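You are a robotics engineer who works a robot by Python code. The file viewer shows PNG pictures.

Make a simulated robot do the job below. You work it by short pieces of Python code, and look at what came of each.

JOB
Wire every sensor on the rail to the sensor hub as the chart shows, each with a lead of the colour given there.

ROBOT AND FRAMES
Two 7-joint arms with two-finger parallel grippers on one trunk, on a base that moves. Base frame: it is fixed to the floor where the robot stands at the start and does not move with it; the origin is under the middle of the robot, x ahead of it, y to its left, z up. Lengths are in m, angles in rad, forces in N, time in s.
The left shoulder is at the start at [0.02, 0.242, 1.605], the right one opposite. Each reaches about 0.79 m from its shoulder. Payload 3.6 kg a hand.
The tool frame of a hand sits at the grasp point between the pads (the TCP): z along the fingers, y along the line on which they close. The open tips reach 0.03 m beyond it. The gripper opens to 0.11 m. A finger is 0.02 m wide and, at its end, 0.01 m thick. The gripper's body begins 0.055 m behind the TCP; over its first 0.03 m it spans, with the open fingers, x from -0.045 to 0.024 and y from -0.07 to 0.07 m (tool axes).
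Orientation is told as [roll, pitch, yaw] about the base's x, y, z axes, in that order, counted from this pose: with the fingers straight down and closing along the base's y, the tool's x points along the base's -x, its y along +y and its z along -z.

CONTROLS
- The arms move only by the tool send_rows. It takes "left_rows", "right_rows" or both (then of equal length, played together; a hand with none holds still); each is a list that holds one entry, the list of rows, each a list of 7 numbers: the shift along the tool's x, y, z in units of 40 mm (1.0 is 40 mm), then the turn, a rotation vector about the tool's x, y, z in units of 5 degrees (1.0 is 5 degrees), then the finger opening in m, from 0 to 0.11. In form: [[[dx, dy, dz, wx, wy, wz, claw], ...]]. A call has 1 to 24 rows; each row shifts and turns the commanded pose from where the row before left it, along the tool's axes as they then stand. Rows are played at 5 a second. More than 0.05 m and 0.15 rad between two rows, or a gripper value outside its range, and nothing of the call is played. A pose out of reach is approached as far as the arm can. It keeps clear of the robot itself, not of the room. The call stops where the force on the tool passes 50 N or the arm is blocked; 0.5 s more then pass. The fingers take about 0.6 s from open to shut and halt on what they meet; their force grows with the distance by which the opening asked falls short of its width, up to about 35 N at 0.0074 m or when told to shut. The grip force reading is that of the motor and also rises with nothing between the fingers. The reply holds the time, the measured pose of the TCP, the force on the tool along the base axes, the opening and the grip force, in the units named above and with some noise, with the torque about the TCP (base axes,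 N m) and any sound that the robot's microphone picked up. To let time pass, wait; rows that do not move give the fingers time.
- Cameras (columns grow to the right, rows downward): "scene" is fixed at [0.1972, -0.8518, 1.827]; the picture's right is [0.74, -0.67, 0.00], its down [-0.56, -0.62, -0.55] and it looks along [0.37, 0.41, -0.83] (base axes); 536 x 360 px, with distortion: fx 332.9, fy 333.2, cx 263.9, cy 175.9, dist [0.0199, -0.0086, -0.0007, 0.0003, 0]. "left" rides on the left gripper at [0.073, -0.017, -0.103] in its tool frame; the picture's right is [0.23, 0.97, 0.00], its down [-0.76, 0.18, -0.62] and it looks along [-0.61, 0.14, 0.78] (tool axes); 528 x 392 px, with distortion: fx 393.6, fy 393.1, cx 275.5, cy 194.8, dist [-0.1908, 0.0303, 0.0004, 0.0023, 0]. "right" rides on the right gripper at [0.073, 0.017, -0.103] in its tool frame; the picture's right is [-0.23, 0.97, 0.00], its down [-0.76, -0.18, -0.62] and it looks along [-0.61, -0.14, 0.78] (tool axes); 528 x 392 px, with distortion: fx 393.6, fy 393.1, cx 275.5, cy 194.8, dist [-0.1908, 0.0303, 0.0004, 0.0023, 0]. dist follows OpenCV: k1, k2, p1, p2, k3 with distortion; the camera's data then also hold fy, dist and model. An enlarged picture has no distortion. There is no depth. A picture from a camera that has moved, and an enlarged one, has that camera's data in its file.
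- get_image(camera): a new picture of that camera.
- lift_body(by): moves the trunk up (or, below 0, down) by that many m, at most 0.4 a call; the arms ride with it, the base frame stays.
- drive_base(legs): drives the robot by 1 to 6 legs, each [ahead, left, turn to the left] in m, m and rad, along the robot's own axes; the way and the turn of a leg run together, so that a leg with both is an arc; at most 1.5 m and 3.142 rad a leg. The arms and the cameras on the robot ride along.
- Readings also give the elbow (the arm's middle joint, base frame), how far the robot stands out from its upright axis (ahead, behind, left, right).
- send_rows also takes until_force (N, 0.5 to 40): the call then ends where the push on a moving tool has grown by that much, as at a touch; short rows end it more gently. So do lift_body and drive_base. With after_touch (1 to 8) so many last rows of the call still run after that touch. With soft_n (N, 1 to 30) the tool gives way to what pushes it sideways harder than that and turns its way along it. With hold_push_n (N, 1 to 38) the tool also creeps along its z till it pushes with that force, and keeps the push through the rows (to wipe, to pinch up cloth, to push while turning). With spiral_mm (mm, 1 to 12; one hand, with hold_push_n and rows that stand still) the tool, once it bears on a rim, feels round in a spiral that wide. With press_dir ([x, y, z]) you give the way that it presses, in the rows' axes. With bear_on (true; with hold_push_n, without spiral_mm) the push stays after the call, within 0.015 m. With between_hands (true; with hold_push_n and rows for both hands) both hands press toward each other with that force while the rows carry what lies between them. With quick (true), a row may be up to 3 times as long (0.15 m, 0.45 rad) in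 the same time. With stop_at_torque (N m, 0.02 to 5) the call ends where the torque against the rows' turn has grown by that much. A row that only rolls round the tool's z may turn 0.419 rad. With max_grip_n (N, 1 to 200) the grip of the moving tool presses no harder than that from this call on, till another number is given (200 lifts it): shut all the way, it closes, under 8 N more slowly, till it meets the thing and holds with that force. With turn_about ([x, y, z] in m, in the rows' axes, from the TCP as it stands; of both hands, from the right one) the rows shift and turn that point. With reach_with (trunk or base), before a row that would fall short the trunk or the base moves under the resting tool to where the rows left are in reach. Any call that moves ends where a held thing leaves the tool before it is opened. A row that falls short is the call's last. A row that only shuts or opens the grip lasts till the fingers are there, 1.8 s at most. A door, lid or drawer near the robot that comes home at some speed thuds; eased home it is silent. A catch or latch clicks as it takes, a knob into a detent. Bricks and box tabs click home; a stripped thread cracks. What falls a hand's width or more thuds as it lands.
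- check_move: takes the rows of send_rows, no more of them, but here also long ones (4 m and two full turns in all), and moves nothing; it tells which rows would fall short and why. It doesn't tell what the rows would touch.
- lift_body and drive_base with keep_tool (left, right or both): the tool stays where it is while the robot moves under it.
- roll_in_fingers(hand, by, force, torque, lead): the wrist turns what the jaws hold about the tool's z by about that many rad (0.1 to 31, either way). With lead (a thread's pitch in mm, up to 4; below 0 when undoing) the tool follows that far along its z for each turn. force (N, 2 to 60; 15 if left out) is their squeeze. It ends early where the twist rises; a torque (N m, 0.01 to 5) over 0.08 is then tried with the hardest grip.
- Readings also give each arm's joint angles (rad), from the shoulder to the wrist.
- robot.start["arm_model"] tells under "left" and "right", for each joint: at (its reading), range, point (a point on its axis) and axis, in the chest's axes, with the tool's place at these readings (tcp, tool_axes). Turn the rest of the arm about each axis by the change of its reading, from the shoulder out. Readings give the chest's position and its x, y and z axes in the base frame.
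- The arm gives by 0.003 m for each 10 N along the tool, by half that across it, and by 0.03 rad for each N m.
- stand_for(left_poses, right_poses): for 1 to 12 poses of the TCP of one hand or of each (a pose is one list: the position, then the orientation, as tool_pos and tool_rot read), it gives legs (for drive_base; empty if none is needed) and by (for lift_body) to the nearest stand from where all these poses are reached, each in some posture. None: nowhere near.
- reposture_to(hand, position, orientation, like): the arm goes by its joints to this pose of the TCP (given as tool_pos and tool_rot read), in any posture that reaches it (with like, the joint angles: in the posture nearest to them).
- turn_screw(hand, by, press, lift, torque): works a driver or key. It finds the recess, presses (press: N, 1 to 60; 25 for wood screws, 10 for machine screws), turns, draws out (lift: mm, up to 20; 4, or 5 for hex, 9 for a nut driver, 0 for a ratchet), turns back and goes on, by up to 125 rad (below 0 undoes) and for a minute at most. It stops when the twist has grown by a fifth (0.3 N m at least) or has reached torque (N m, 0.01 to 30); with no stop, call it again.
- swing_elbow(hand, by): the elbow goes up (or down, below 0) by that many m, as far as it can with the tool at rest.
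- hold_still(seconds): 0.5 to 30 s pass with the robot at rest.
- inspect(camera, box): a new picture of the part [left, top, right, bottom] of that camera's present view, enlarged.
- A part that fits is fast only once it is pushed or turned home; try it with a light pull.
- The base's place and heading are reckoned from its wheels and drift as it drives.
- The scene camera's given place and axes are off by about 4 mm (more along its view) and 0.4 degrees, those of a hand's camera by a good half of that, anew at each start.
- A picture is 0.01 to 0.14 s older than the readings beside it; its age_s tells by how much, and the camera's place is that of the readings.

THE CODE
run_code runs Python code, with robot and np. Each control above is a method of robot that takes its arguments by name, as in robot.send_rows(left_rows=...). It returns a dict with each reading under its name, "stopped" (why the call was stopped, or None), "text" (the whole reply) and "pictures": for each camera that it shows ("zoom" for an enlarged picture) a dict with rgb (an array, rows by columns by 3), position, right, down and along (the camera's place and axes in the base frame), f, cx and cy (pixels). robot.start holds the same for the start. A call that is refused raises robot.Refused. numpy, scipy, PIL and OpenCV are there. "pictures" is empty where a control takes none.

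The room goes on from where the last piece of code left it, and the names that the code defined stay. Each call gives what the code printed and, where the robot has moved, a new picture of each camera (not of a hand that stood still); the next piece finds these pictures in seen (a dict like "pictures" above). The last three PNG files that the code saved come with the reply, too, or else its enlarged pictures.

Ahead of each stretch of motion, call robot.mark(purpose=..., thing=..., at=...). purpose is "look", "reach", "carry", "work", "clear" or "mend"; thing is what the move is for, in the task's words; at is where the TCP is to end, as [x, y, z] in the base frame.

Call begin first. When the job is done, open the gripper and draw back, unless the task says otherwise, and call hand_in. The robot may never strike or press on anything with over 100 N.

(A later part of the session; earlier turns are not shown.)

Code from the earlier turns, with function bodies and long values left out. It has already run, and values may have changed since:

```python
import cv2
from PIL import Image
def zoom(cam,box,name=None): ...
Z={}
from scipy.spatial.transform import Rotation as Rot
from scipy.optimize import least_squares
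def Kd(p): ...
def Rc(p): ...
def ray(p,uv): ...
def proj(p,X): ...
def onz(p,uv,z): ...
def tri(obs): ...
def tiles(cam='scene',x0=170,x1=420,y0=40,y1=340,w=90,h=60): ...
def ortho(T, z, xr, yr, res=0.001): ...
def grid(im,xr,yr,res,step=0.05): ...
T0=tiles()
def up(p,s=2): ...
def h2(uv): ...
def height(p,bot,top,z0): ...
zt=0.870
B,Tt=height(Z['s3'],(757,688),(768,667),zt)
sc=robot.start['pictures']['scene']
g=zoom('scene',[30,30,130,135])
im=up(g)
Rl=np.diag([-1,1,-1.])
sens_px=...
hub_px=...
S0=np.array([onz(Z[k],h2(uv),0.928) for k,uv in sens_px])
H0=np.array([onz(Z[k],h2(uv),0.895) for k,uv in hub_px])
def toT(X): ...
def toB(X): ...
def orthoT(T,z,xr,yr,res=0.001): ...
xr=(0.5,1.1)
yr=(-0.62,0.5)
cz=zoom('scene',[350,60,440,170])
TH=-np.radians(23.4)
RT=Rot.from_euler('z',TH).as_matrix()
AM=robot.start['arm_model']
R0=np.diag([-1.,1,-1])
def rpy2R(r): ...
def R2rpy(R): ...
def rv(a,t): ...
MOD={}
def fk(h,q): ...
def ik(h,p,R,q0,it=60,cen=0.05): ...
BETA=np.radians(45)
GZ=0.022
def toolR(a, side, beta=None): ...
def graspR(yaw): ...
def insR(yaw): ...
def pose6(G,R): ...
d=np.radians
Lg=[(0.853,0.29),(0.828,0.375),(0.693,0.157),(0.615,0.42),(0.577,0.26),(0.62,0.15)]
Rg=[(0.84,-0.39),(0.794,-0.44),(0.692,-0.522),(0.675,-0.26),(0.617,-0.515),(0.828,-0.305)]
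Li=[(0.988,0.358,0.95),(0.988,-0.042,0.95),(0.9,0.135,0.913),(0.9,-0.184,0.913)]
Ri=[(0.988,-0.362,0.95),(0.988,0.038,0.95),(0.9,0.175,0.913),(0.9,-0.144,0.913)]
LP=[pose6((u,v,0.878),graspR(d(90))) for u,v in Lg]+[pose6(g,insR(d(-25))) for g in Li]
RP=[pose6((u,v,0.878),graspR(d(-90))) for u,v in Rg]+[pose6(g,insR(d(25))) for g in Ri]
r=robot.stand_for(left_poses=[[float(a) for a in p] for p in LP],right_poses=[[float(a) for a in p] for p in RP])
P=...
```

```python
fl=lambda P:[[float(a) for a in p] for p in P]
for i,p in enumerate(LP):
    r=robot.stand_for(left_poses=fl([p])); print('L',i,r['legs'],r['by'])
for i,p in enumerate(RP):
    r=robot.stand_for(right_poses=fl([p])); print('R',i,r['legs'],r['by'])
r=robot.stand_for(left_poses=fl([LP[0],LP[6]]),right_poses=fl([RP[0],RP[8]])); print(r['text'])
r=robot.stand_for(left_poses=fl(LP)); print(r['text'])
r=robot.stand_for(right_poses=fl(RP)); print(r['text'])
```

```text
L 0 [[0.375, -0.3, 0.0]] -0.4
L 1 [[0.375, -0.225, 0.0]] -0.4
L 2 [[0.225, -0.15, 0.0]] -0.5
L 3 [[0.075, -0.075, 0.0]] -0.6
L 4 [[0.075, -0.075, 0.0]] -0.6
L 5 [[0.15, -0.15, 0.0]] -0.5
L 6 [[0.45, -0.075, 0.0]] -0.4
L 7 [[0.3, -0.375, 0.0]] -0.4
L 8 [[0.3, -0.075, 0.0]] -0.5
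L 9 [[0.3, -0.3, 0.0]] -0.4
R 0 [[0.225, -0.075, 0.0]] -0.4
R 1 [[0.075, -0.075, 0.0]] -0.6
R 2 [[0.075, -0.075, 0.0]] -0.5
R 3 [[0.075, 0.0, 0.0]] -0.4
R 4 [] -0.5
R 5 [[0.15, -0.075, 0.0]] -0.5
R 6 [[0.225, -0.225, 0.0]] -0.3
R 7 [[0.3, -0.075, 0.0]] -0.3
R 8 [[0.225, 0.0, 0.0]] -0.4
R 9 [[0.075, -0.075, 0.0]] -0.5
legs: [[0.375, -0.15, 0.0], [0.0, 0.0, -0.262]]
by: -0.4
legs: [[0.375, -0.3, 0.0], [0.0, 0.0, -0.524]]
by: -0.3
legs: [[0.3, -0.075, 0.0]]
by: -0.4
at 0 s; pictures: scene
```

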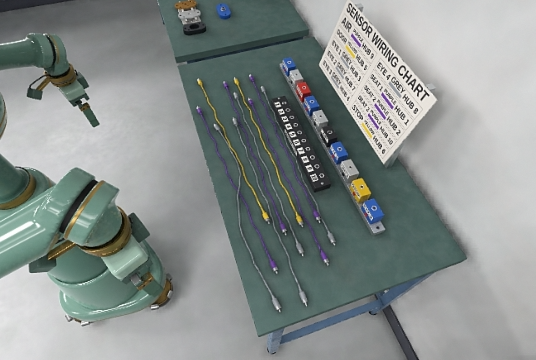

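```python
from scipy.spatial.transform import Slerp
def tcp(G,R): return np.array(G,float)-GZ*R[:,2]
def simpath(h,q,poses,chest,n=12):
    out=[]
    P,Q,_,_=fk(h,q); P=P+chest
    for (P1,Q1) in poses:
        sl=Slerp([0,1],Rot.from_matrix([Q,Q1])); worst=0; mm=9
        for t in np.linspace(0,1,n+1)[1:]:
            q,e,pts=ik(h,P+(P1-P)*t-chest,sl(t).as_matrix(),q,it=14); worst=max(worst,e)
            mm=min(mm,np.min(np.minimum(q-MOD[h]['rng'][:,0],MOD[h]['rng'][:,1]-q)))
        out.append((q.copy(),worst,mm,pts[3]+chest)); P,Q=P1,Q1
    return out
def gp(u,v,yaw,z=0.878): R=graspR(d(yaw)); return tcp((u,v,z),R),R
def ip(u,v,z,yaw): R=insR(d(yaw)); return tcp((u,v,z),R),R
chest=np.array([0.35,-0.04,1.27])
seqL=[gp(.853,.29,90,1.0),gp(.853,.29,90),ip(.988,.358,.95,-25),gp(.828,.375,90),ip(.988,.278,.95,-25),gp(.783,.24,90),ip(.988,-.042,.95,-25),gp(.762,.375,90),ip(.9,-.024,.913,-25),gp(.736,.29,90),ip(.9,-.104,.913,-25),gp(.714,.37,90),ip(.9,-.184,.913,-25),gp(.693,.157,90),ip(.9,.055,.913,-25),gp(.615,.42,85),ip(.988,.197,.95,-25),gp(.62,.15,100),ip(.988,.117,.95,-25),gp(.577,.26,95),ip(.9,.135,.913,-25)]
seqR=[gp(.84,-.39,-90,1.0),gp(.84,-.39,-90),ip(.9,.095,.913,25),gp(.828,-.305,-90),ip(.9,.175,.913,25),gp(.794,-.44,-90),ip(.9,-.144,.913,25),gp(.771,-.305,-90),ip(.988,-.282,.95,25),gp(.736,-.39,-90),ip(.988,-.362,.95,25),gp(.713,-.31,-90),ip(.988,-.202,.95,25),gp(.692,-.522,-90),ip(.988,-.123,.95,25),gp(.675,-.26,-85),ip(.9,.015,.913,25),gp(.617,-.515,-80),ip(.9,-.064,.913,25),gp(.646,-.417,-85),ip(.988,.038,.95,25)]
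for h,s in (('left',seqL),('right',seqR)):
    print(h)
    for o in simpath(h,MOD[h]['at'],s,chest): print(np.round(o[0],2),round(o[1],4),round(o[2],2),np.round(o[3],2))
```

```text
left
[ 1.55  0.49 -1.95  1.37  1.97 -2.28  0.16] 0.0 0.37 [0.66 0.33 1.25]
[ 1.17  0.4  -1.7   1.08  1.55 -2.14 -0.  ] 0.0 0.6 [0.64 0.3  1.15]
[ 0.85  0.76 -0.73  0.98  1.65 -0.96 -0.33] 0.0 0.81 [0.56 0.4  1.13]
[ 1.04  0.65 -1.5   1.26  1.38 -2.15 -0.1 ] 0.0 0.71 [0.6  0.37 1.14]
[ 0.85  0.73 -0.83  1.19  1.43 -0.91 -0.  ] 0.0 0.81 [0.57 0.39 1.12]
[ 1.25  0.42 -1.9   1.43  1.82 -2.28  0.42] 0.0 0.59 [0.65 0.3  1.17]
[ 1.03  0.15 -1.19  1.1   0.85 -1.    0.83] 0.0 0.55 [0.64 0.22 1.12]
[ 1.13  0.8  -1.74  1.59  1.53 -2.18  0.16] 0.0 0.64 [0.58 0.41 1.16]
[ 0.81  0.33 -1.18  1.53  0.67 -1.16  1.06] 0.0 0.73 [0.6  0.28 1.07]
[ 1.26  0.62 -1.96  1.68  1.77 -2.27  0.5 ] 0.0 0.6 [0.62 0.36 1.18]
[ 0.89  0.11 -1.28  1.34  0.63 -1.17  1.17] 0.0 0.51 [0.62 0.21 1.08]
[ 1.15  0.88 -1.82  1.79  1.57 -2.24  0.34] 0.0 0.61 [0.57 0.42 1.17]
[ 0.96 -0.14 -1.35  1.04  0.6  -1.1   1.21] 0.0 0.26 [0.62 0.13 1.1 ]
[ 1.36  0.22 -2.13  1.66  2.08 -2.24  0.82] 0.0 0.34 [0.67 0.25 1.19]
[ 0.8   0.54 -1.17  1.63  0.75 -1.06  0.97] 0.0 0.52 [0.58 0.34 1.08]
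[ 0.81  1.2  -1.63  2.13  1.3  -2.25  0.3 ] 0.0 0.38 [0.47 0.48 1.17]
[ 0.89  0.64 -0.95  1.29  1.22 -0.91  0.3 ] 0.0 0.42 [0.58 0.37 1.12]
[ 1.36  0.2  -2.17  1.8   2.21 -2.19  1.1 ] 0.0 0.39 [0.67 0.24 1.19]
[ 0.97  0.53 -1.11  1.31  1.06 -0.92  0.56] 0.0 0.48 [0.61 0.34 1.12]
[ 1.31  0.57 -2.24  2.14  1.96 -2.29  1.15] 0.0 0.33 [0.63 0.35 1.18]
[ 0.76  0.73 -1.11  1.67  0.85 -0.92  0.8 ] 0.0 0.38 [0.55 0.39 1.1 ]
right
[ 1.56  0.57 -1.95  1.46  1.95 -2.28  0.17] 0.0 0.42 [ 0.65 -0.43  1.26]
[ 1.18  0.48 -1.72  1.18  1.55 -2.14  0.02] 0.0 0.6 [ 0.64 -0.4   1.15]
[ 0.95 -0.11 -1.34  1.08  0.6  -1.12  1.21] 0.0 0.29 [ 0.62 -0.22  1.1 ]
[ 1.21  0.3  -1.8   1.16  1.73 -2.25  0.23] 0.0 0.37 [ 0.65 -0.35  1.16]
[ 1.04 -0.4  -1.45  0.56  0.63 -0.9   1.17] 0.0592 0.0 [ 0.61 -0.13  1.13]
[ 1.16  0.7  -1.73  1.45  1.53 -2.15  0.09] 0.0 0.15 [ 0.6  -0.46  1.16]
[ 0.75  0.55 -1.09  1.64  0.76 -1.07  0.91] 0.0 0.77 [ 0.57 -0.42  1.08]
[ 1.28  0.39 -1.96  1.46  1.87 -2.26  0.48] 0.0 0.6 [ 0.65 -0.38  1.17]
[ 0.91  0.67 -1.    1.28  1.24 -0.88  0.29] 0.0 0.7 [ 0.59 -0.45  1.12]
[ 1.22  0.68 -1.9   1.7   1.72 -2.28  0.45] 0.0 0.58 [ 0.61 -0.46  1.17]
[ 0.89  0.76 -0.92  1.18  1.47 -0.86 -0.01] 0.0 0.7 [ 0.57 -0.48  1.13]
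[ 1.32  0.45 -2.06  1.71  1.93 -2.28  0.69] 0.0 0.51 [ 0.65 -0.4   1.18]
[ 0.95  0.53 -1.07  1.31  1.07 -0.93  0.53] 0.0 0.6 [ 0.61 -0.42  1.12]
[ 0.94  1.09 -1.59  1.83  1.36 -2.14  0.11] 0.0 0.69 [ 0.51 -0.54  1.17]
[ 0.95  0.35 -1.08  1.25  0.93 -1.01  0.68] 0.0 0.7 [ 0.62 -0.36  1.11]
[ 1.36  0.3  -2.17  1.81  2.   -2.25  0.84] 0.0 0.4 [ 0.67 -0.35  1.19]
[ 0.89  0.14 -1.28  1.36  0.64 -1.17  1.17] 0.0 0.49 [ 0.62 -0.3   1.08]
[ 0.77  1.26 -1.61  2.14  1.14 -2.12  0.14] 0.0 0.37 [ 0.45 -0.57  1.18]
[ 0.77  0.33 -1.12  1.54  0.67 -1.17  1.01] 0.0 0.37 [ 0.59 -0.36  1.06]
[ 1.16  0.89 -1.98  2.07  1.62 -2.37  0.63] 0.0 0.45 [ 0.56 -0.51  1.17]
[ 1.1  -0.08 -1.26  0.84  0.82 -0.94  0.87] 0.0 0.32 [ 0.65 -0.23  1.14]
at 0 s; pictures: none, as the robot has not moved
```

```python
from scipy.interpolate import PchipInterpolator
from scipy.spatial.transform import RotationSpline
ST=dict(robot.start); LOG=[]
CMD={}; GAP={'left':0.11,'right':0.11}
def meas(h,r=None):
    r=ST if r is None else r
    return toT(np.array(r[h+'_tool_pos'],float)), RT.T@rpy2R(r[h+'_tool_rot'])
def upd(r):
    for k,v in r.items():
        if k not in('pictures',): ST[k]=v
    LOG.append(r); return r
def sync(h): CMD[h]=meas(h)
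for h in ('left','right'): sync(h)
def rows_from(h,path,gaps):
    P,Q=CMD[h]; rows=[]
    for (P1,Q1),g in zip(path,gaps):
        rows.append([float(a) for a in np.r_[Q.T@(P1-P)/0.04,Rot.from_matrix(Q.T@Q1).as_rotvec()/d(5),g]]); P,Q=P1,Q1
    return rows
def dense(start,wps,N=400):
    pts=[start]+list(wps); s=[0]
    for a,b in zip(pts[:-1],pts[1:]):
        s.append(s[-1]+max(np.linalg.norm(a[0]-b[0])/0.045,Rot.from_matrix(a[1].T@b[1]).magnitude()/0.14,1e-3))
    s=np.array(s); t=np.linspace(0,s[-1],N)
    P=PchipInterpolator(s,np.array([p[0] for p in pts]))(t)
    Rs=Slerp(s,Rot.from_matrix([p[1] for p in pts]))(np.clip(t,0,s[-1]))
    c=np.r_[0,np.cumsum(np.maximum(np.maximum(np.linalg.norm(np.diff(P,axis=0),axis=1)/0.045,(Rs[:-1].inv()*Rs[1:]).magnitude()/0.14),1e-9))]
    return c,P,Rs
def prof(n,ease=True):
    w=np.ones(n)
    if ease and n>=5: w[0]=0.6; w[-1]=0.35; w[-2]=0.75
    return np.cumsum(w)/w.sum(),w.sum()
def plan(wl=None,wr=None,gl=None,gr=None,speed=1.0,nmin=1):
    D={}; 
    for h,w in (('left',wl),('right',wr)):
        if w is not None: D[h]=dense(CMD[h],w)
    need=max(v[0][-1] for v in D.values())/speed
    n=max(nmin,1)
    while prof(n)[1]<need: n+=1
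    f=prof(n)[0]; out={}
    for h,(c,P,Rs) in D.items():
        cc=np.clip(f*c[-1],0,c[-1]); PP=np.stack([np.interp(cc,c,P[:,i]) for i in range(3)],1); RR=Slerp(c,Rs)(cc).as_matrix()
        g={'left':gl,'right':gr}[h]; g=GAP[h] if g is None else g
        gaps=list(g(f)) if callable(g) else [g]*n
        out[h]=(list(zip(PP,RR)),gaps)
    return out
def chk(pl):
    n=len(next(iter(pl.values()))[0]); k=int(np.ceil(n/24)); idx=list(range(k-1,n,k)); 
    if idx[-1]!=n-1: idx.append(n-1)
    kw={h+'_rows':[rows_from(h,[v[0][i] for i in idx],[v[1][i] for i in idx])] for h,v in pl.items()}
    r=robot.check_move(**kw); print('n',n,r['text']); return r
def show(r=None):
    r=ST if r is None else r
    for h in ('left','right'):
        P,Q=meas(h,r); e=P-CMD[h][0]; er=Rot.from_matrix(Q@CMD[h][1].T).as_rotvec()
        print(h,'G',np.round(P+GZ*Q[:,2],4),'err mm',np.round(e*1000,1),'deg',np.round(np.degrees(er),1),'F',r[h+'_wrist_force'],'gap',r[h+'_finger_gap'],r[h+'_grasp_force'],'q',np.round(r[h+'_joint angles'],2),'el',np.round(toT(r[h+'_elbow']),2))
    print('t',r['clock'],'stopped',r['stopped'],'chest',np.round(toT(r['chest position']),3))
def run(pl,**kw):
    n=len(next(iter(pl.values()))[0]); k=int(np.ceil(n/24)); cuts=np.linspace(0,n,k+1).round().astype(int)
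    for a,b in zip(cuts[:-1],cuts[1:]):
        args={h+'_rows':[rows_from(h,v[0][a:b],v[1][a:b])] for h,v in pl.items()}
        r=upd(robot.send_rows(**args,**kw))
        for h,v in pl.items(): CMD[h]=v[0][b-1]; GAP[h]=v[1][b-1]
        if r['stopped']:
            print('STOP',r['stopped'])
            for h in pl: sync(h)
            break
    return r
def mark(purpose,thing,P): robot.mark(purpose=purpose,thing=thing,at=[float(a) for a in toB(P)])
def body(G,R):  # pose given in the start's base axes -> bench frame
    return toT(tcp(G,R)),RT.T@R
wl=[body((0.48,0.29,1.40),graspR(d(90)))]; wr=[body((0.47,-0.39,1.40),graspR(d(-90)))]
pl=plan(wl,wr,0.03,0.03); chk(pl)
print(robot.get_image(camera='left').keys())
```

```text
n 14 every row is in reach
dict_keys(['stopped', 'text', 'taken', 'pictures'])
at 0 s; pictures: scene
```

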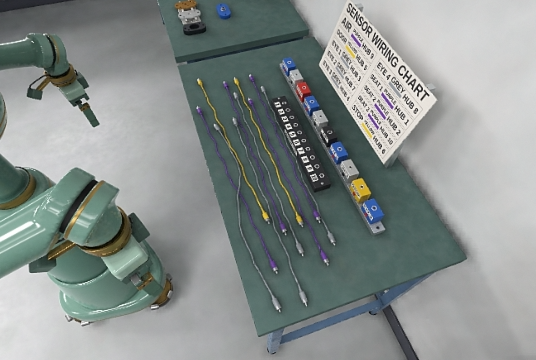

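```python
mark('reach','first grey lead',tcp((0.853,0.29,1.05),graspR(d(90))))
r=run(pl); show(); print(r['text']); print(r['pictures'].keys())
r=upd(robot.lift_body(by=-0.34)); print(r['text'])
for h in ('left','right'): sync(h)
show()
```

```text
left G [0.3249 0.4577 1.3988] err mm [-0.3  0.9 -1.3] deg [0.  0.2 0.4] F [1.0, -0.6, -1.4] gap 0.0298 0.0 q [ 1.71  0.47 -1.96  1.52  2.29 -2.49  0.41] el [0.14 0.45 1.64]
right G [ 0.5845 -0.1702  1.3998] err mm [-1.7  1.1 -0.3] deg [-0.   0.  -0.1] F [0.2, 0.5, 0.2] gap 0.0297 0.0 q [-1.15  2.56  0.74  1.64  2.08 -1.97  0.02] el [ 0.41 -0.25  1.7 ]
t 4.7 stopped None chest [0.    0.001 1.606]
clock: 4.7
left_tool_pos: [0.4801, 0.2754, 1.4143]
left_tool_rot: [-0.005, 0.787, -1.567]
left_wrist_force: [1.0, -0.6, -1.4]
left_wrist_torque: [0.0, -0.02, 0.0]
left_finger_gap: 0.0298
left_grasp_force: 0.0
left_joint angles: [1.712, 0.469, -1.963, 1.525, 2.286, -2.491, 0.41]
left_elbow: [0.3079, 0.3565, 1.6374]
right_tool_pos: [0.4689, -0.3728, 1.4153]
right_tool_rot: [0.001, 0.786, 1.569]
right_wrist_force: [0.2, 0.5, 0.2]
right_wrist_torque: [0.01, -0.04, -0.01]
right_finger_gap: 0.0297
right_grasp_force: 0.0
right_joint angles: [-1.147, 2.564, 0.738, 1.637, 2.077, -1.969, 0.021]
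right_elbow: [0.2776, -0.3967, 1.6976]
left joints allow a turn about the tool's z of: [3.665, -2.967]
right joints allow a turn about the tool's z of: [2.967, -2.967]
trunk travel left (down, up): [-0.718, 0.045]
robot x, y, heading: [0.001, 0.0006, -0.003]
stands out: [0.538, 0.27, 0.434, 0.474]
chest position: [0.0004, 0.0006, 1.6058]
chest axes: [[1.0, 0.0001, -0.001], [-0.0001, 1.0, 0.0], [0.001, 0.0, 1.0]]
dict_keys([])
clock: 9.8
left_tool_pos: [0.4801, 0.2756, 1.0756]
left_tool_rot: [-0.003, 0.787, -1.567]
left_wrist_force: [-0.3, 0.4, 0.0]
left_wrist_torque: [-0.02, 0.03, 0.01]
left_finger_gap: 0.0298
left_grasp_force: 0.1
left_joint angles: [2.058, 0.38, -2.323, 1.677, 2.283, -2.073, 0.265]
left_elbow: [0.3297, 0.3392, 1.3645]
right_tool_pos: [0.4698, -0.3717, 1.077]
right_tool_rot: [0.001, 0.787, 1.568]
right_wrist_force: [0.4, -0.2, 0.5]
right_wrist_torque: [-0.01, -0.01, -0.01]
right_finger_gap: 0.0297
right_grasp_force: 0.2
right_joint angles: [-0.963, 2.562, 0.628, 1.782, 2.08, -1.895, 0.07]
right_elbow: [0.2971, -0.4008, 1.3802]
trunk travel left (down, up): [-0.378, 0.385]
robot x, y, heading: [0.001, 0.0006, -0.003]
stands out: [0.537, 0.27, 0.413, 0.476]
chest position: [0.0309, -0.0001, 1.2652]
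chest axes: [[0.9963, 0.0, -0.0861], [0.0, 1.0, 0.0], [0.0861, 0.0, 0.9963]]
left G [0.3249 0.4579 1.0601] err mm [0. 0. 0.] deg [0. 0. 0.] F [-0.3, 0.4, 0.0] gap 0.0298 0.1 q [ 2.06  0.38 -2.32  1.68  2.28 -2.07  0.26] el [0.17 0.44 1.36]
right G [ 0.5849 -0.1689  1.0615] err mm [0. 0. 0.] deg [0. 0. 0.] F [0.4, -0.2, 0.5] gap 0.0297 0.2 q [-0.96  2.56  0.63  1.78  2.08 -1.9   0.07] el [ 0.43 -0.25  1.38]
t 9.8 stopped None chest [0.028 0.012 1.265]
at 10 s; pictures: scene, right, left
```

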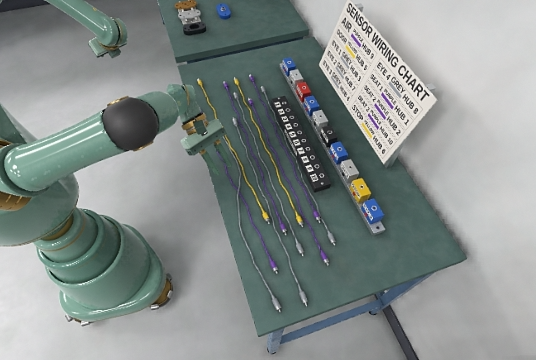

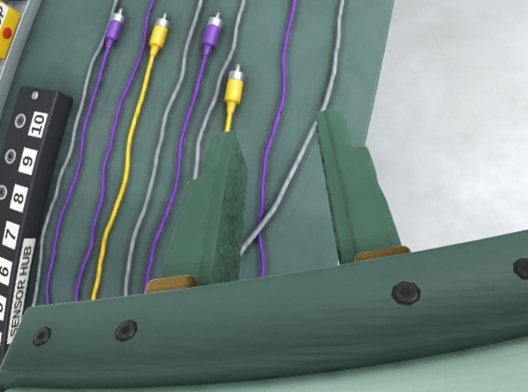

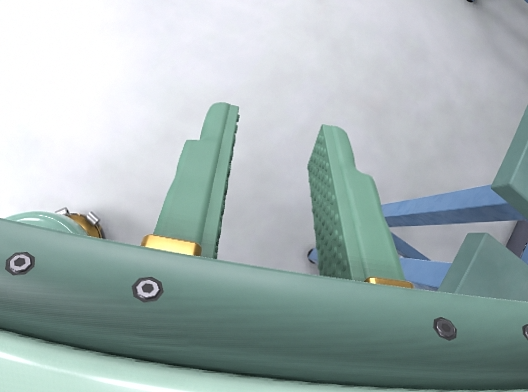

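```python
g=zoom('scene',[0,80,260,340]); im=up(g)
def draw(im,p,X,col=(255,0,0),s=2,rad=3):
    for uv in proj(p,X)*s+(s-1)/2: 
        if np.all(np.abs(uv)<1e4): cv2.circle(im,(int(round(uv[0])),int(round(uv[1]))),rad,col,-1)
t=np.linspace(0,2*np.pi,40)
for z,rr,col in ((0.87,0.15,(255,0,0)),(0.6,0.15,(0,0,255)),(0.1,0.27,(255,255,0))):
    draw(im,g,np.stack([rr*np.cos(t),rr*np.sin(t),0*t+z],1),col)
    draw(im,g,[[0,0,z]],col,rad=6)
Image.fromarray(im).save('a.png')
def chestTF(r=None):
    r=ST if r is None else r
    return toT(r['chest position']), RT.T@np.array(r['chest axes']).T
c,C=chestTF()
q0=np.array(ST['right_joint angles']); P,Q=CMD['right']
print(c+C@fk('right',q0)[0],P)
q1,e,_=ik('right',C.T@(P-c),C.T@Q,[1.6,0.55,-2.0,1.6,2.0,-2.2,0.15]); print(q1,e)
for t in np.linspace(0,1,9):
    f=fk('right',q0+(q1-q0)*t); print(np.round(c+C@f[0],3),np.round(c+C@f[2][3],2))
```

```text
[ 0.5797 -0.1566  1.0753] [ 0.5788 -0.1545  1.077 ]
[ 1.9427  0.752  -2.1328  1.7815  2.121  -2.3185  0.2596] 7.548983529916832e-16
[ 0.58  -0.157  1.075] [ 0.43 -0.25  1.38]
[ 0.592 -0.316  1.149] [ 0.38 -0.34  1.42]
[ 0.544 -0.432  1.151] [ 0.32 -0.42  1.4 ]
[ 0.493 -0.474  1.091] [ 0.28 -0.47  1.35]
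[ 0.471 -0.439  1.014] [ 0.28 -0.48  1.28]
[ 0.479 -0.355  0.965] [ 0.32 -0.46  1.22]
[ 0.505 -0.262  0.961] [ 0.37 -0.41  1.21]
[ 0.539 -0.19   0.999] [ 0.42 -0.35  1.24]
[ 0.579 -0.155  1.077] [ 0.44 -0.29  1.32]
at 10 s; pictures: a.png
```

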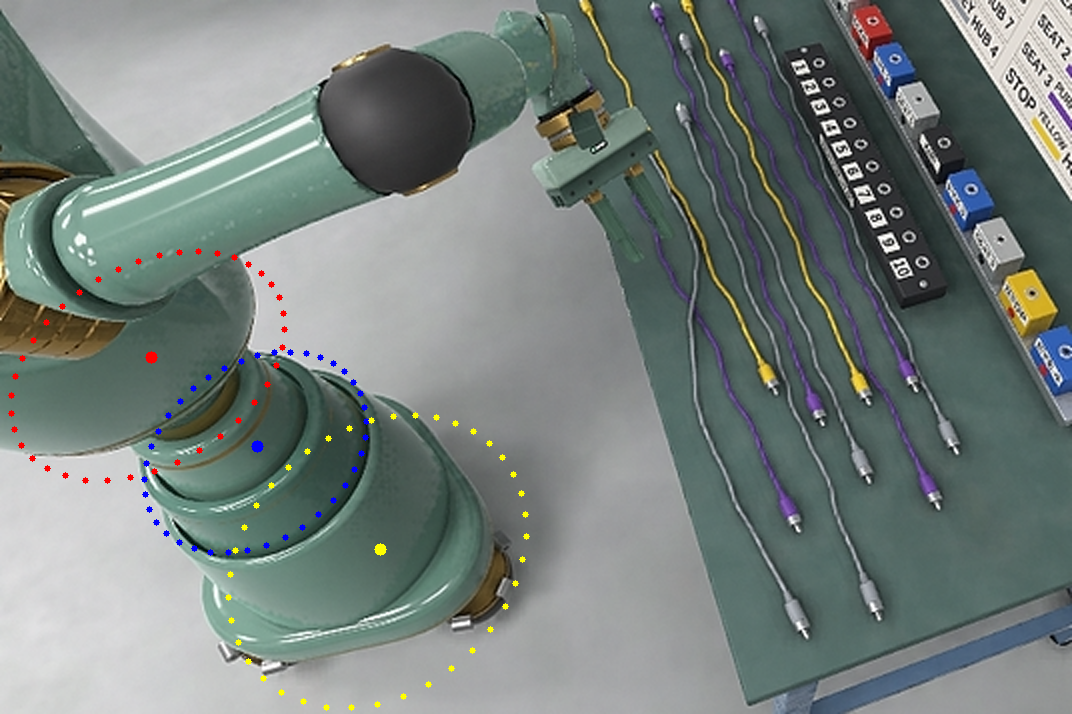

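```python
P,Q=CMD['right']
qq,e,_=ik('right',C.T@(P-c),C.T@Q,[1.6,0.55,-2.0,1.6,2.0,-2.2,0.15])
mark('mend','right arm posture',P)
try:
    r=upd(robot.reposture_to(hand='right',position=[float(a) for a in toB(P)],orientation=[float(a) for a in R2rpy(RT@Q)],like=[float(a) for a in qq]))
    sync('right'); show()
except robot.Refused as ex: print('refused',ex)
```

```text
left G [0.324  0.4566 1.0587] err mm [-0.9 -1.3 -1.4] deg [0. 0. 0.] F [-0.3, 0.2, 0.4] gap 0.0298 0.1 q [ 2.05  0.38 -2.32  1.68  2.28 -2.08  0.26] el [0.17 0.44 1.36]
right G [ 0.5858 -0.1686  1.061 ] err mm [0. 0. 0.] deg [0. 0. 0.] F [0.0, 0.2, 0.2] gap 0.0297 0.1 q [ 1.95  0.74 -2.15  1.78  2.11 -2.3   0.25] el [ 0.44 -0.28  1.32]
t 15.5 stopped None chest [0.028 0.012 1.266]
at 15 s; pictures: scene
```

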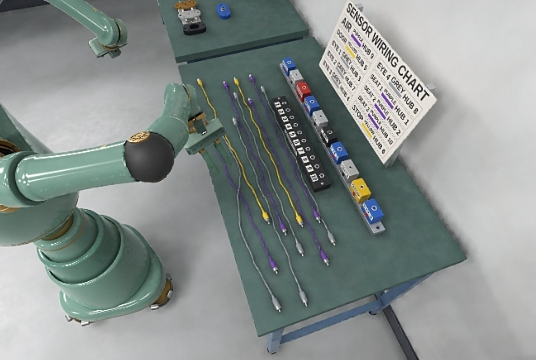

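```python
mark('reach','first grey lead',tcp((0.853,0.29,1.05),graspR(d(90))))
r=upd(robot.drive_base(legs=[[0.337,-0.070,float(TH+0.003)]])); print(r['text'])
for h in ('left','right'): sync(h)
show()
```

```text
clock: 20.2
left_tool_pos: [0.8726, -0.0769, 1.0739]
left_tool_rot: [-0.004, 0.785, -1.982]
left_wrist_force: [0.0, 0.5, -0.1]
left_wrist_torque: [0.01, -0.01, 0.0]
left_finger_gap: 0.0298
left_grasp_force: 0.1
left_joint angles: [2.054, 0.38, -2.321, 1.676, 2.281, -2.075, 0.265]
left_elbow: [0.7621, 0.0394, 1.3651]
right_tool_pos: [0.6038, -0.6659, 1.0757]
right_tool_rot: [0.003, 0.788, 1.162]
right_wrist_force: [-1.3, -0.5, 0.3]
right_wrist_torque: [0.0, 0.0, -0.01]
right_finger_gap: 0.0297
right_grasp_force: 0.1
right_joint angles: [1.951, 0.745, -2.152, 1.782, 2.112, -2.295, 0.246]
right_elbow: [0.413, -0.6514, 1.3249]
trunk travel left (down, up): [-0.38, 0.383]
robot x, y, heading: [0.3225, -0.1351, -0.411]
stands out: [0.538, 0.3, 0.412, 0.513]
chest position: [0.3504, -0.1499, 1.2668]
chest axes: [[0.9124, -0.4, -0.0863], [0.4015, 0.9158, 0.0005], [0.0788, -0.0351, 0.9963]]
left G [0.8313 0.2915 1.0583] err mm [0. 0. 0.] deg [0. 0. 0.] F [0.0, 0.5, -0.1] gap 0.0298 0.1 q [ 2.05  0.38 -2.32  1.68  2.28 -2.08  0.26] el [0.68 0.34 1.37]
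right G [ 0.8185 -0.3869  1.0602] err mm [0. 0. 0.] deg [0. 0. 0.] F [-1.3, -0.5, 0.3] gap 0.0297 0.1 q [ 1.95  0.74 -2.15  1.78  2.11 -2.3   0.25] el [ 0.64 -0.43  1.32]
t 20.2 stopped None chest [0.381 0.002 1.267]
at 20 s; pictures: scene, right, left
```

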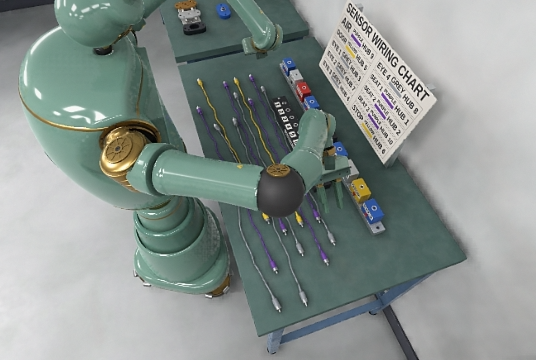

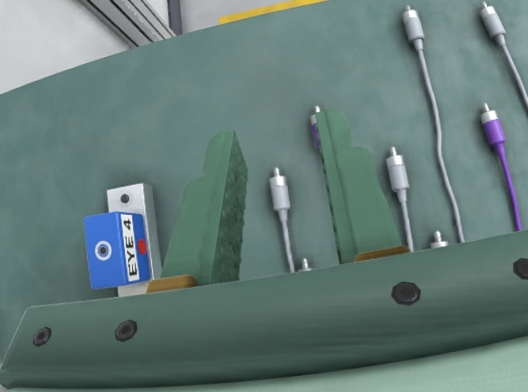

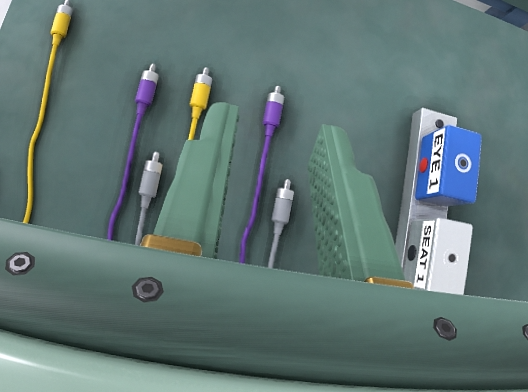

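```python
for i in range(3):
    p=robot.get_image(camera='left')['pictures']['left']; print(p['position'],p['along'],p['right'])
def zoomat(cam,uv,w=88):
    W,H=(536,360) if cam=='scene' else (528,392); h=w*H/W
    x=np.clip(uv[0]-w/2,0,W-w); y=np.clip(uv[1]-h/2,0,H-h)
    return zoom(cam,[int(round(x)),int(round(y)),int(round(x+w)),int(round(y+h))])
def sheet(ps,name,cols=2,s=1):
    ims=[(p['rgb'] if isinstance(p,dict) else p) for p in ps]; H=max(i.shape[0] for i in ims); W=max(i.shape[1] for i in ims)
    rows=-(-len(ims)//cols); o=np.zeros((rows*H,cols*W,3),np.uint8)
    for k,i in enumerate(ims): o[k//cols*H:k//cols*H+i.shape[0],k%cols*W:k%cols*W+i.shape[1]]=i
    if s!=1: o=cv2.resize(o,None,fx=s,fy=s,interpolation=cv2.INTER_CUBIC if s>1 else cv2.INTER_AREA)
    Image.fromarray(o).save(name)
A0={'lp':zoomat('left',(283,205)),'ls1':zoomat('left',(462,163)),'ls2':zoomat('left',(453,257)),'rp':zoomat('right',(280,193)),'rs':zoomat('right',(103,251)),'L':robot.get_image(camera='left')['pictures']['left'],'R':robot.get_image(camera='right')['pictures']['right']}
sheet([A0[k] for k in('lp','rp','ls1','ls2','rs')],'a.png',2)
print(A0['lp']['f'],A0['lp']['rgb'].shape,A0['lp']['position'],A0['lp']['along'])
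```

```text
[ 0.8501 -0.0905  1.2001] [ 0.1746  0.0599 -0.9829] [ 0.9583 -0.2396  0.1556]
[ 0.8501 -0.0905  1.2001] [ 0.1746  0.0599 -0.9829] [ 0.9583 -0.2396  0.1556]
[ 0.8501 -0.0905  1.2001] [ 0.1746  0.0599 -0.9829] [ 0.9583 -0.2396  0.1556]
2329.2 (393, 528, 3) [ 0.8501 -0.0905  1.2001] [ 0.1746  0.0599 -0.9829]
at 20 s; pictures: a.png
```

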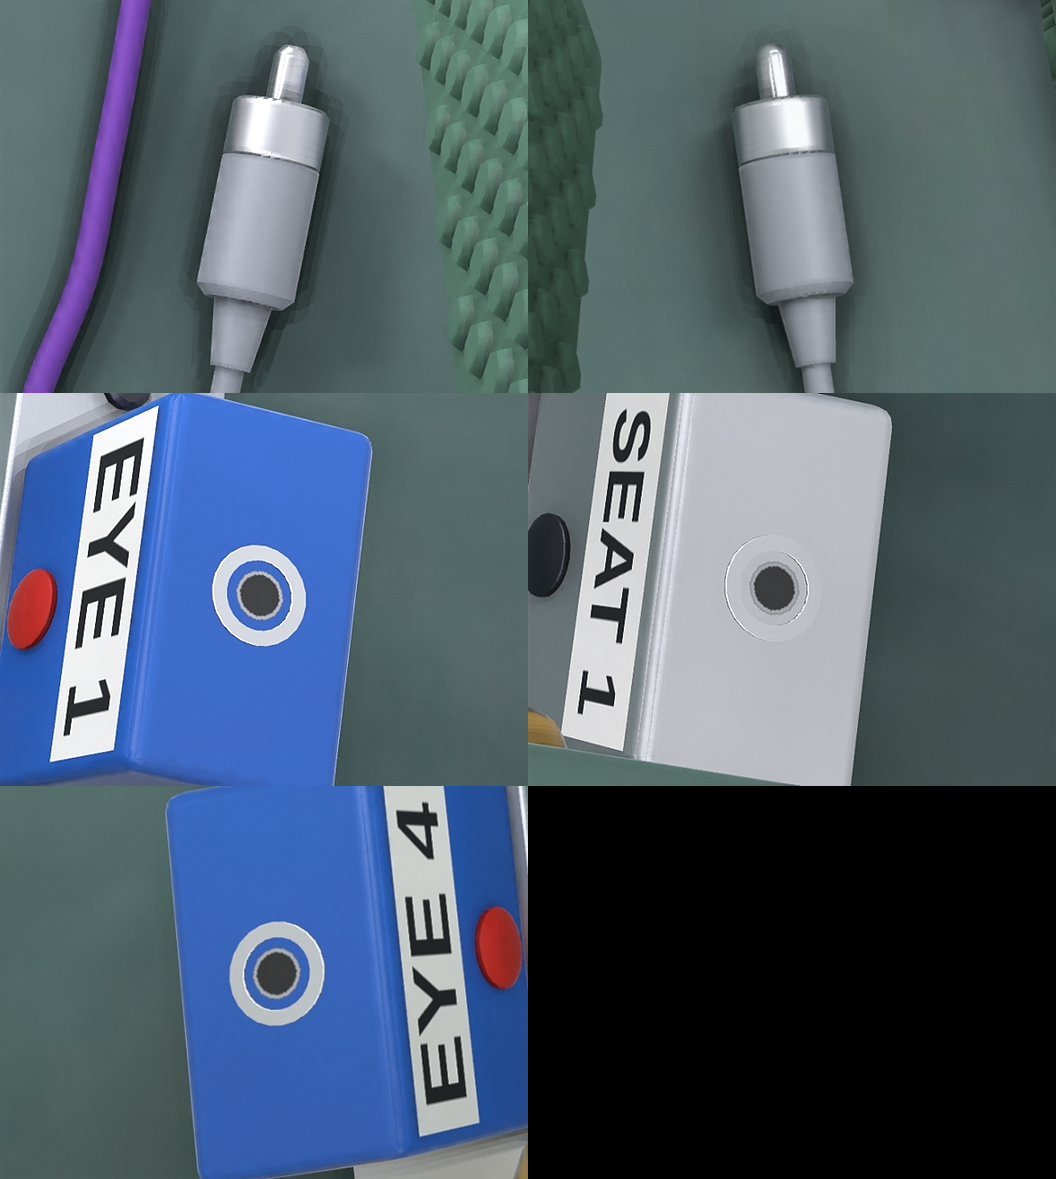

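```python
from scipy.ndimage import map_coordinates, gaussian_filter
def T_(p):   # picture with its camera in the bench frame
    q=dict(p)
    for k in('position','right','down','along'): q[k]=toT(p[k])
    return q
for k in A0: A0[k]=T_(A0[k])
for k,pts in (('lp',[(293,45),(287,100),(272,157),(246,290),(231,371),(222,155),(321,168),(198,281),(296,296),(272,80),(307,84)]),('rp',[(241,44),(247,97),(258,158),(276,288),(289,363),(210,164),(307,153),(228,293),(325,281)])):
    X=np.array([onz(A0[k],u,0.877) for u in pts]); print(X); print(np.linalg.norm(X[:5]-X[0],axis=1),np.linalg.norm(X[5]-X[6]),np.linalg.norm(X[7]-X[8]), np.linalg.norm(X[-1]-X[-2]))
print(onz(A0['ls1'],(259,595-393),0.928),onz(A0['ls2'],(774-528,587-393),0.928),onz(A0['rs'],(277,973-786),0.928))
print(toT(S0)[[0,1,9]])
print(np.linalg.norm(onz(A0['rs'],(229,973-786),0.928)-onz(A0['rs'],(325,973-786),0.928)),np.linalg.norm(onz(A0['rs'],(257,973-786),0.928)-onz(A0['rs'],(297,973-786),0.928)))
```

```text
[[0.8693 0.3101 0.877 ]
 [0.8697 0.3022 0.877 ]
 [0.8689 0.2938 0.877 ]
 [0.8682 0.2746 0.877 ]
 [0.8679 0.2631 0.877 ]
 [0.8618 0.2928 0.877 ]
 [0.8761 0.2935 0.877 ]
 [0.8613 0.2747 0.877 ]
 [0.8754 0.275  0.877 ]
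 [0.8671 0.3046 0.877 ]
 [0.8722 0.305  0.877 ]]
[0.     0.008  0.0164 0.0355 0.0471] 0.014320794008966438 0.014106081709971664 0.005081168740844623
[[ 0.8444 -0.4164  0.877 ]
 [ 0.8448 -0.4087  0.877 ]
 [ 0.8447 -0.3997  0.877 ]
 [ 0.8452 -0.381   0.877 ]
 [ 0.8452 -0.3703  0.877 ]
 [ 0.8516 -0.4002  0.877 ]
 [ 0.8377 -0.3991  0.877 ]
 [ 0.8521 -0.3816  0.877 ]
 [ 0.8382 -0.3808  0.877 ]]
[0.     0.0077 0.0166 0.0354 0.0461] 0.013998667303812431 0.0139121531477392 0.0139121531477392
[1.0004 0.3417 0.928 ] [0.9988 0.265  0.928 ] [ 0.9846 -0.3681  0.928 ]
[[ 0.9886  0.3611  0.928 ]
 [ 0.9883  0.2812  0.928 ]
 [ 0.9884 -0.3582  0.928 ]]
0.015475652952912214 0.006448098696810048
at 20 s; pictures: none, as the robot has not moved
```

```python
GT=np.array([-0.00576,0,0.02576])
def tcp(G,R): return np.array(G,float)-R@GT
def GofP(P,Q): return P+Q@GT
def show(r=None):
    r=ST if r is None else r
    for h in ('left','right'):
        P,Q=meas(h,r); e=P-CMD[h][0]; er=Rot.from_matrix(Q@CMD[h][1].T).as_rotvec()
        print(h,'G',np.round(GofP(P,Q),4),'err mm',np.round(e*1000,1),'deg',np.round(np.degrees(er),1),'F',r[h+'_wrist_force'],'gap',r[h+'_finger_gap'],r[h+'_grasp_force'],'q',np.round(r[h+'_joint angles'],2),'el',np.round(toT(r[h+'_elbow']),2))
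    print('t',r['clock'],'stopped',r['stopped'],'chest',np.round(toT(r['chest position']),3))
wl=[gp(0.869,0.282,88,0.925)]; wr=[gp(0.845,-0.388,-91,0.925)]
pl=plan(wl,wr,0.026,0.026,speed=0.6); chk(pl)
mark('reach','first grey lead',wl[-1][0])
r=run(pl); show()
```

```text
n 7 every row is in reach
left G [0.8678 0.282  0.926 ] err mm [-1.2  0.   1. ] deg [0.  0.  0.2] F [-1.1, 0.4, -0.1] gap 0.026 0.2 q [ 1.65  0.3  -2.22  1.32  1.97 -1.98  0.15] el [0.7  0.31 1.25]
right G [ 0.8449 -0.3898  0.9273] err mm [-0.1 -1.8  2.3] deg [ 0.   0.  -0.2] F [-0.3, -0.5, 0.1] gap 0.0258 0.1 q [ 1.59  0.64 -2.08  1.47  1.77 -2.04  0.1 ] el [ 0.66 -0.41  1.23]
t 22.6 stopped None chest [0.38  0.003 1.267]
at 23 s; pictures: scene, right, left
```

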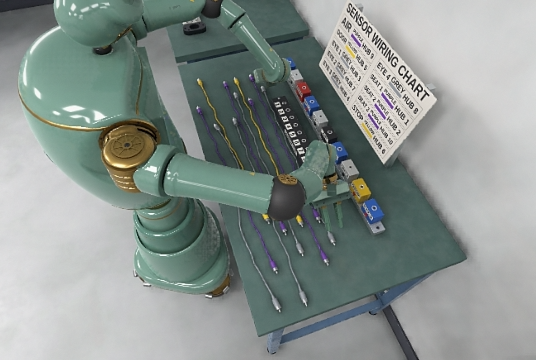

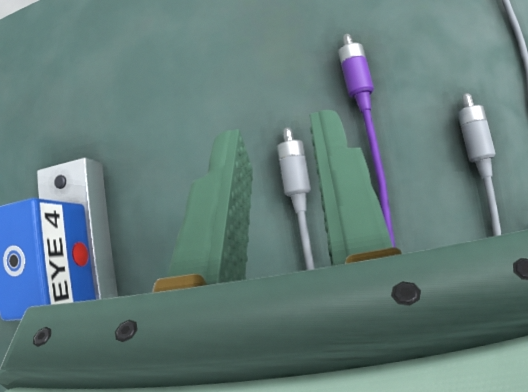

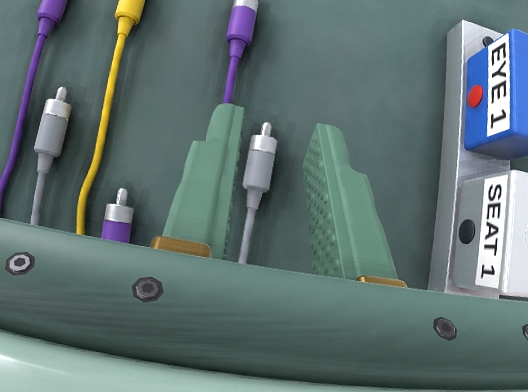

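```python
def zpt(cam,X,w=88):
    full=T_(robot.get_image(camera=cam)['pictures'][cam]); uv=proj(full,X)[0]
    return T_(zoomat(cam,uv,w))
PR=dict(r=0.007,rp=0.0025,s1=0.008,s2=0.0164,s3=0.0354)
def unit(v): v=np.array(v,float); return v/np.linalg.norm(v)
def plug_edges(p,tip,a,PR=PR):
    # returns 3D edge points and 3D points a little along each edge
    C=p['position']; X=[];Y=[];K=[]
    w=C-tip; wp=w-a*(w@a); dist=np.linalg.norm(wp); e1=wp/dist; e2=np.cross(a,e1)
    for rr,ss in ((PR['r'],np.r_[np.linspace(PR['s1']+.0012,PR['s2']-.001,5),np.linspace(PR['s2']+.001,PR['s3']-.001,12)]),(PR['rp'],np.linspace(0.002,0.0055,4))):
        cs=rr/dist; sn=np.sqrt(1-cs*cs)
        for sg in(1,-1):
            for s in ss:
                x=tip-a*s+rr*(cs*e1+sg*sn*e2); X.append(x);Y.append(x+a*0.0005);K.append(0 if rr==PR['r'] else 1)
    for s,k in ((PR['s2'],2),(PR['s1'],3)):
        front=(C-(tip-a*s))@a>0
        for t in np.radians([-62,-52,-42,-32,32,42,52,62] if k==3 else np.linspace(-60,60,13)):
            f=lambda t: tip-a*s+PR['r']*(np.cos(t)*e1+np.sin(t)*e2)
            X.append(f(t));Y.append(f(t+0.05));K.append(k)
    return np.array(X),np.array(Y),np.array(K)
def edge_search(p,X,Y,rng):
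    if 'sm' not in p: p['sm']=gaussian_filter(p['rgb'].astype(np.float32),(1,1,0))
    u=proj(p,X); t=proj(p,Y)-u; t/=np.linalg.norm(t,axis=1)[:,None]; n=np.stack([-t[:,1],t[:,0]],1)
    ks=np.arange(-rng,rng+.01,0.5); acc=0
    for o in(-2,0,2):
        pts=u[:,None,:]+n[:,None,:]*ks[None,:,None]+t[:,None,:]*o
        acc=acc+np.stack([map_coordinates(p['sm'][...,c],[pts[...,1],pts[...,0]],order=1,mode='nearest') for c in range(3)],-1)/3
    g=np.linalg.norm(np.gradient(acc,axis=1),axis=-1)*2
    gw=np.minimum(g,25+0.1*g)*(1-0.5*(ks/rng)**2)[None]; j=gw.argmax(1)
    off=np.zeros(len(u))
    for i,jj in enumerate(j):
        lo,hi=max(jj-3,0),min(jj+4,len(ks)); ww=g[i,lo:hi]**2+1e-9; off[i]=(ww*ks[lo:hi]).sum()/ww.sum()
    st=g[np.arange(len(u)),j]; H,W=p['rgb'].shape[:2]
    ok=(st>3)&(u[:,0]>3)&(u[:,0]<W-4)&(u[:,1]>3)&(u[:,1]<H-4)
    return u+n*off[:,None],n,ok
def fit_plug(ps,tip,a,prior=None,rngs=(16,10,6,4,3),PR=PR):
    tip=np.array(tip,float); a=unit(a)
    for rng in rngs:
        obs=[]
        for p in ps:
            X,Y,K=plug_edges(p,tip,a,PR); sc=max(p['f']/np.linalg.norm(p['position']-tip)/10000,0.35)
            obs.append(edge_search(p,X,Y,max(rng*sc,2)))
        b1=unit(np.cross(a,[0.3,0.5,0.8]));b2=np.cross(a,b1); mid=tip-a*0.02
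        def st(x):
            aa=unit(a+b1*x[3]*0.03+b2*x[4]*0.03); return mid+x[:3]*1e-3+aa*0.02,aa
        def res(x):
            t,aa=st(x); R=[]
            for p,(e,n,ok) in zip(ps,obs):
                X,_,_=plug_edges(p,t,aa,PR); rr=(((proj(p,X)-e)*n).sum(1))*ok
                k=max(rng/4,0.8); R.append(np.sign(rr)*k*np.sqrt(np.log1p((rr/k)**2)))
            if prior: R.append(np.atleast_1d(prior(t,aa)))
            return np.concatenate(R)
        s=least_squares(res,np.zeros(5),diff_step=None,x_scale=1.0,method='lm'); tip,a=st(s.x)
    q=[]
    for p,(e,n,ok) in zip(ps,obs):
        X,_,_=plug_edges(p,tip,a,PR); rr=((proj(p,X)-e)*n).sum(1); q.append(round(float(np.mean(ok&(np.abs(rr)<1.3))),2))
    return tip,a,q
def over(p,tip,a,PR=PR):
    im=p['rgb'].copy(); X,_,_=plug_edges(p,tip,a,PR); draw(im,p,X,(255,0,0),1,1); draw(im,p,[tip],(0,255,0),1,2); return im
A1={'lp':zpt('left',[0.869,0.288,0.877],130),'rp':zpt('right',[0.845,-0.394,0.877],130),'rs':T_(zoomat('right',(13,261))),'L':T_(robot.get_image(camera='left')['pictures']['left']),'R':T_(robot.get_image(camera='right')['pictures']['right'])}
sheet([A1['lp'],A1['rp'],A1['rs']],'a.png')
```

```text
at 23 s; pictures: a.png
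```

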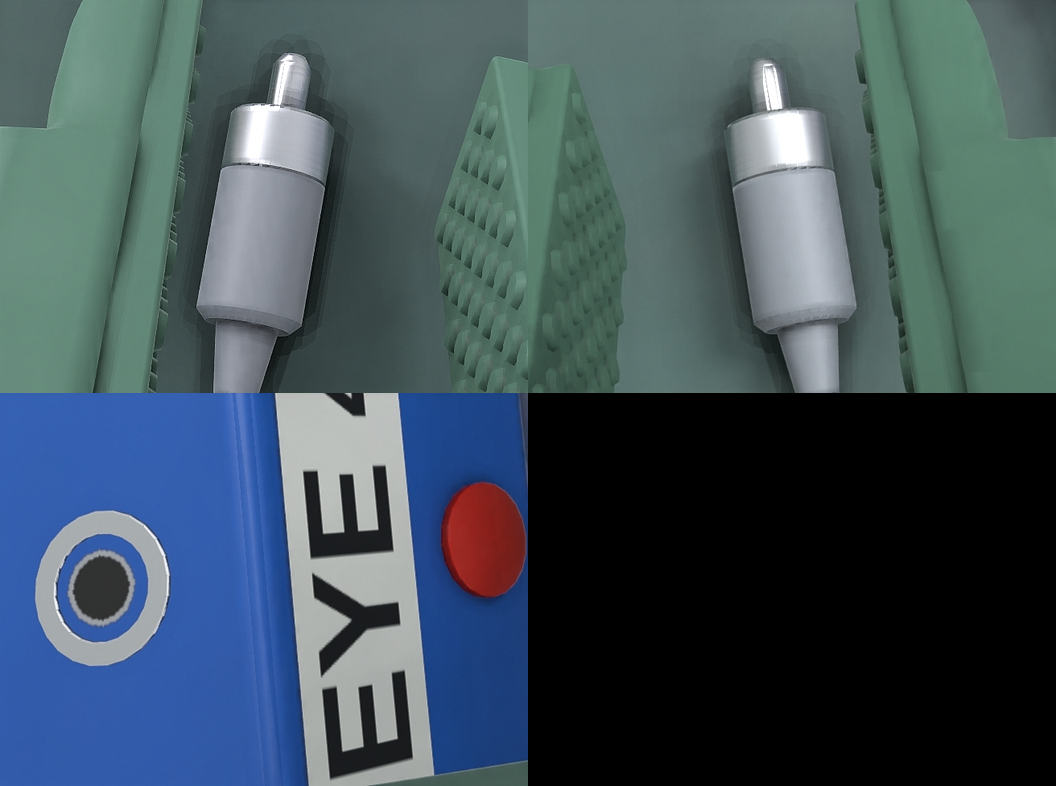

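```python
print('EYE4',tri([(A0['rs'],(277,973-786)),(A1['rs'],(102,587-393))]))
print('rail screw L',tri([(A0['L'],(439.5,124)),(A1['L'],(487,42))]),'R',tri([(A0['R'],(124.5,198.5)),(A1['R'],(61,182))]))
print('tips L',tri([(A0['L'],(154.5,152)),(A1['L'],(63,87))]),tri([(A0['L'],(287.5,179)),(A1['L'],(267.5,122))]))
print('tips R',tri([(A0['R'],(393,147)),(A1['R'],(468,94))]),tri([(A0['R'],(276.5,167)),(A1['R'],(287,128))]))
for k,px in(('lp',(293,53)),('rp',(763-528,58))):
  for z in (0.860,0.870):
    out=[]
    for A,pp in ((A0,{'lp':(293,45),'rp':(241,44)}[k]),(A1,px)):
        t0=onz(A[k],pp,z); a0=[0.03,1,0] if k=='lp' else [-0.02,-1,0]
        t,a,q=fit_plug([A[k]],t0,a0,prior=lambda t,a:[a[2]*300]); print(k,z,t,a,q,A[k]['position']); out.append(over(A[k],t,a))
  if k=='lp': o1=out
sheet(o1+out,'a.png')
```

```text
EYE4 (array([ 0.9954, -0.3686,  0.9117]), [0.0005, 0.0005])
rail screw L (array([1.0078, 0.3929, 0.8721]), [0.0004, 0.0004]) R (array([ 0.9995, -0.419 ,  0.8589]), [0.0005, 0.0005])
tips L (array([0.7522, 0.3167, 0.8555]), [0.0005, 0.0005]) (array([0.8724, 0.3141, 0.8563]), [0.0001, 0.0001])
tips R (array([ 0.7412, -0.4185,  0.8544]), [0.0007, 0.0007]) (array([ 0.8485, -0.424 ,  0.8401]), [0.0003, 0.0003])
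lp 0.86 [0.8695 0.3095 0.8762] [ 0.0354  0.9994 -0.0006] [0.84] [0.8161 0.2546 1.2001]
lp 0.86 [0.8709 0.3089 0.8701] [ 0.0373  0.9993 -0.0007] [0.87] [0.8502 0.247  1.0727]
lp 0.87 [0.8695 0.3095 0.8762] [ 0.0354  0.9994 -0.0006] [0.84] [0.8161 0.2546 1.2001]
lp 0.87 [0.8709 0.3089 0.8701] [ 0.0373  0.9993 -0.0006] [0.87] [0.8502 0.247  1.0727]
rp 0.86 [ 0.8447 -0.4161  0.8732] [-0.0287 -0.9996 -0.    ] [1.0] [ 0.8027 -0.351   1.2022]
rp 0.86 [ 0.8461 -0.4151  0.8657] [-0.0293 -0.9996 -0.0005] [1.0] [ 0.8294 -0.3536  1.0743]
rp 0.87 [ 0.8447 -0.4161  0.8732] [-0.0287 -0.9996 -0.    ] [1.0] [ 0.8027 -0.351   1.2022]
rp 0.87 [ 0.8461 -0.4151  0.8657] [-0.0293 -0.9996 -0.0005] [0.98] [ 0.8294 -0.3536  1.0743]
at 23 s; pictures: a.png
```

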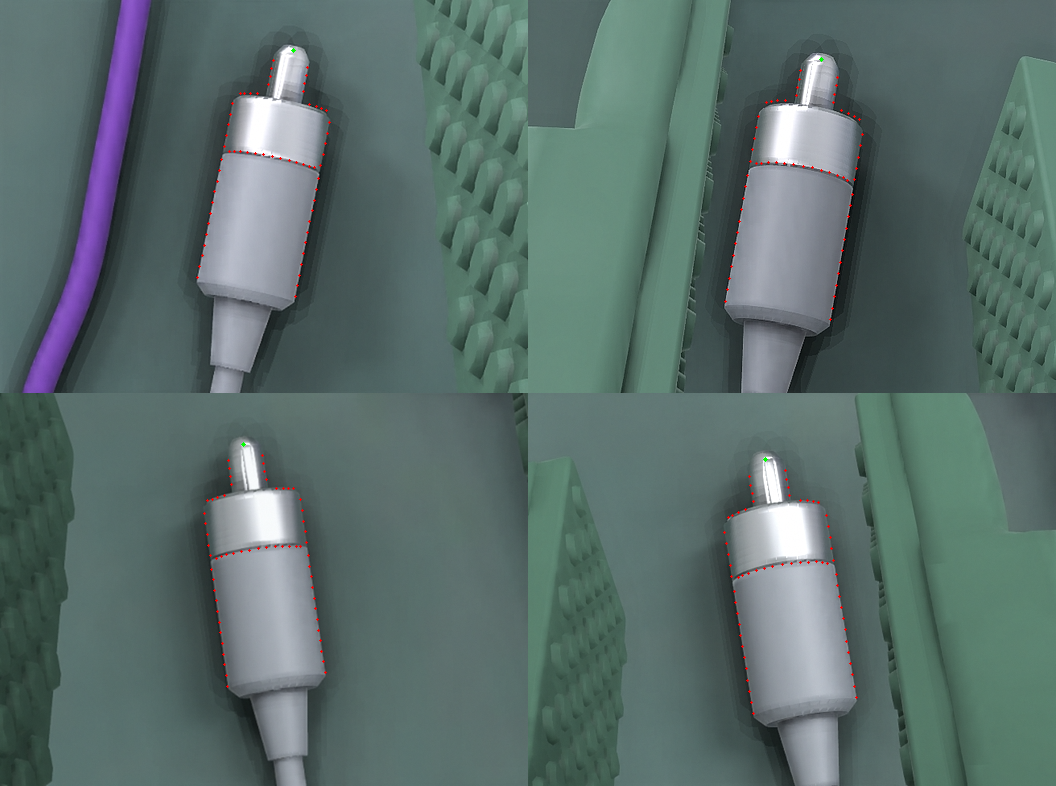

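```python
def toolpose_of(p,h):
    # nominal mount -> tool pose of that picture
    Rm,tm=MOUNT[h]; Q=Rc(p)@Rm.T; return p['position']-Q@tm,Q
MOUNT={}
for h in('left','right'):
    ts=[];Rs=[]
    for r,p in ((robot.start,T_(robot.start['pictures'][h])),(LOG[-1],A1[h[0].upper()]),(LOG[-2],A0[h[0].upper()])):
        P,Q=meas(h,r); ts.append(Q.T@(p['position']-P)); Rs.append(Q.T@Rc(p))
    print(h,np.array(ts)); print([np.degrees(Rot.from_matrix(R@Rs[0].T).as_rotvec()) for R in Rs]); print(Rs[0].T)
    MOUNT[h]=(Rot.from_matrix(Rs).mean().as_matrix(),np.mean(ts,0))
F={};ims=[]
for h in('left','right'):
    P,Q=toolpose_of(A1[h[0].upper()],h); g=ST[h+'_finger_gap']
    for sg in(-1,1):
        p=zpt(h,P+Q@np.array([0,sg*g/2,0.026]),88); F[h,sg]=p; im=p['rgb'].copy()
        draw(im,p,[P+Q@np.array([x,sg*g/2,z]) for x in(-.01,.01) for z in(0.03,0.025,0.02,0.015)],(255,0,0),1,2); ims.append(im)
sheet(ims,'a.png')
```

```text
left [[ 0.0727 -0.0166 -0.1032]
 [ 0.0729 -0.0165 -0.1031]
 [ 0.074  -0.0156 -0.1044]]
[array([0., 0., 0.]), array([-0.2141, -0.0606,  0.1227]), array([ 0.0484, -0.0023,  0.1647])]
[[ 0.2284  0.9736  0.0007]
 [-0.7619  0.1792 -0.6223]
 [-0.606   0.1416  0.7827]]
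right [[ 0.071   0.0171 -0.105 ]
 [ 0.0728  0.0163 -0.1036]
 [ 0.0753  0.0162 -0.1036]]
[array([0., 0., 0.]), array([0.09  , 0.1205, 0.0347]), array([-0.0716, -0.0018,  0.1242])]
[[-0.2256  0.9742  0.001 ]
 [-0.7627 -0.176  -0.6224]
 [-0.6062 -0.1412  0.7827]]
at 23 s; pictures: a.png
```

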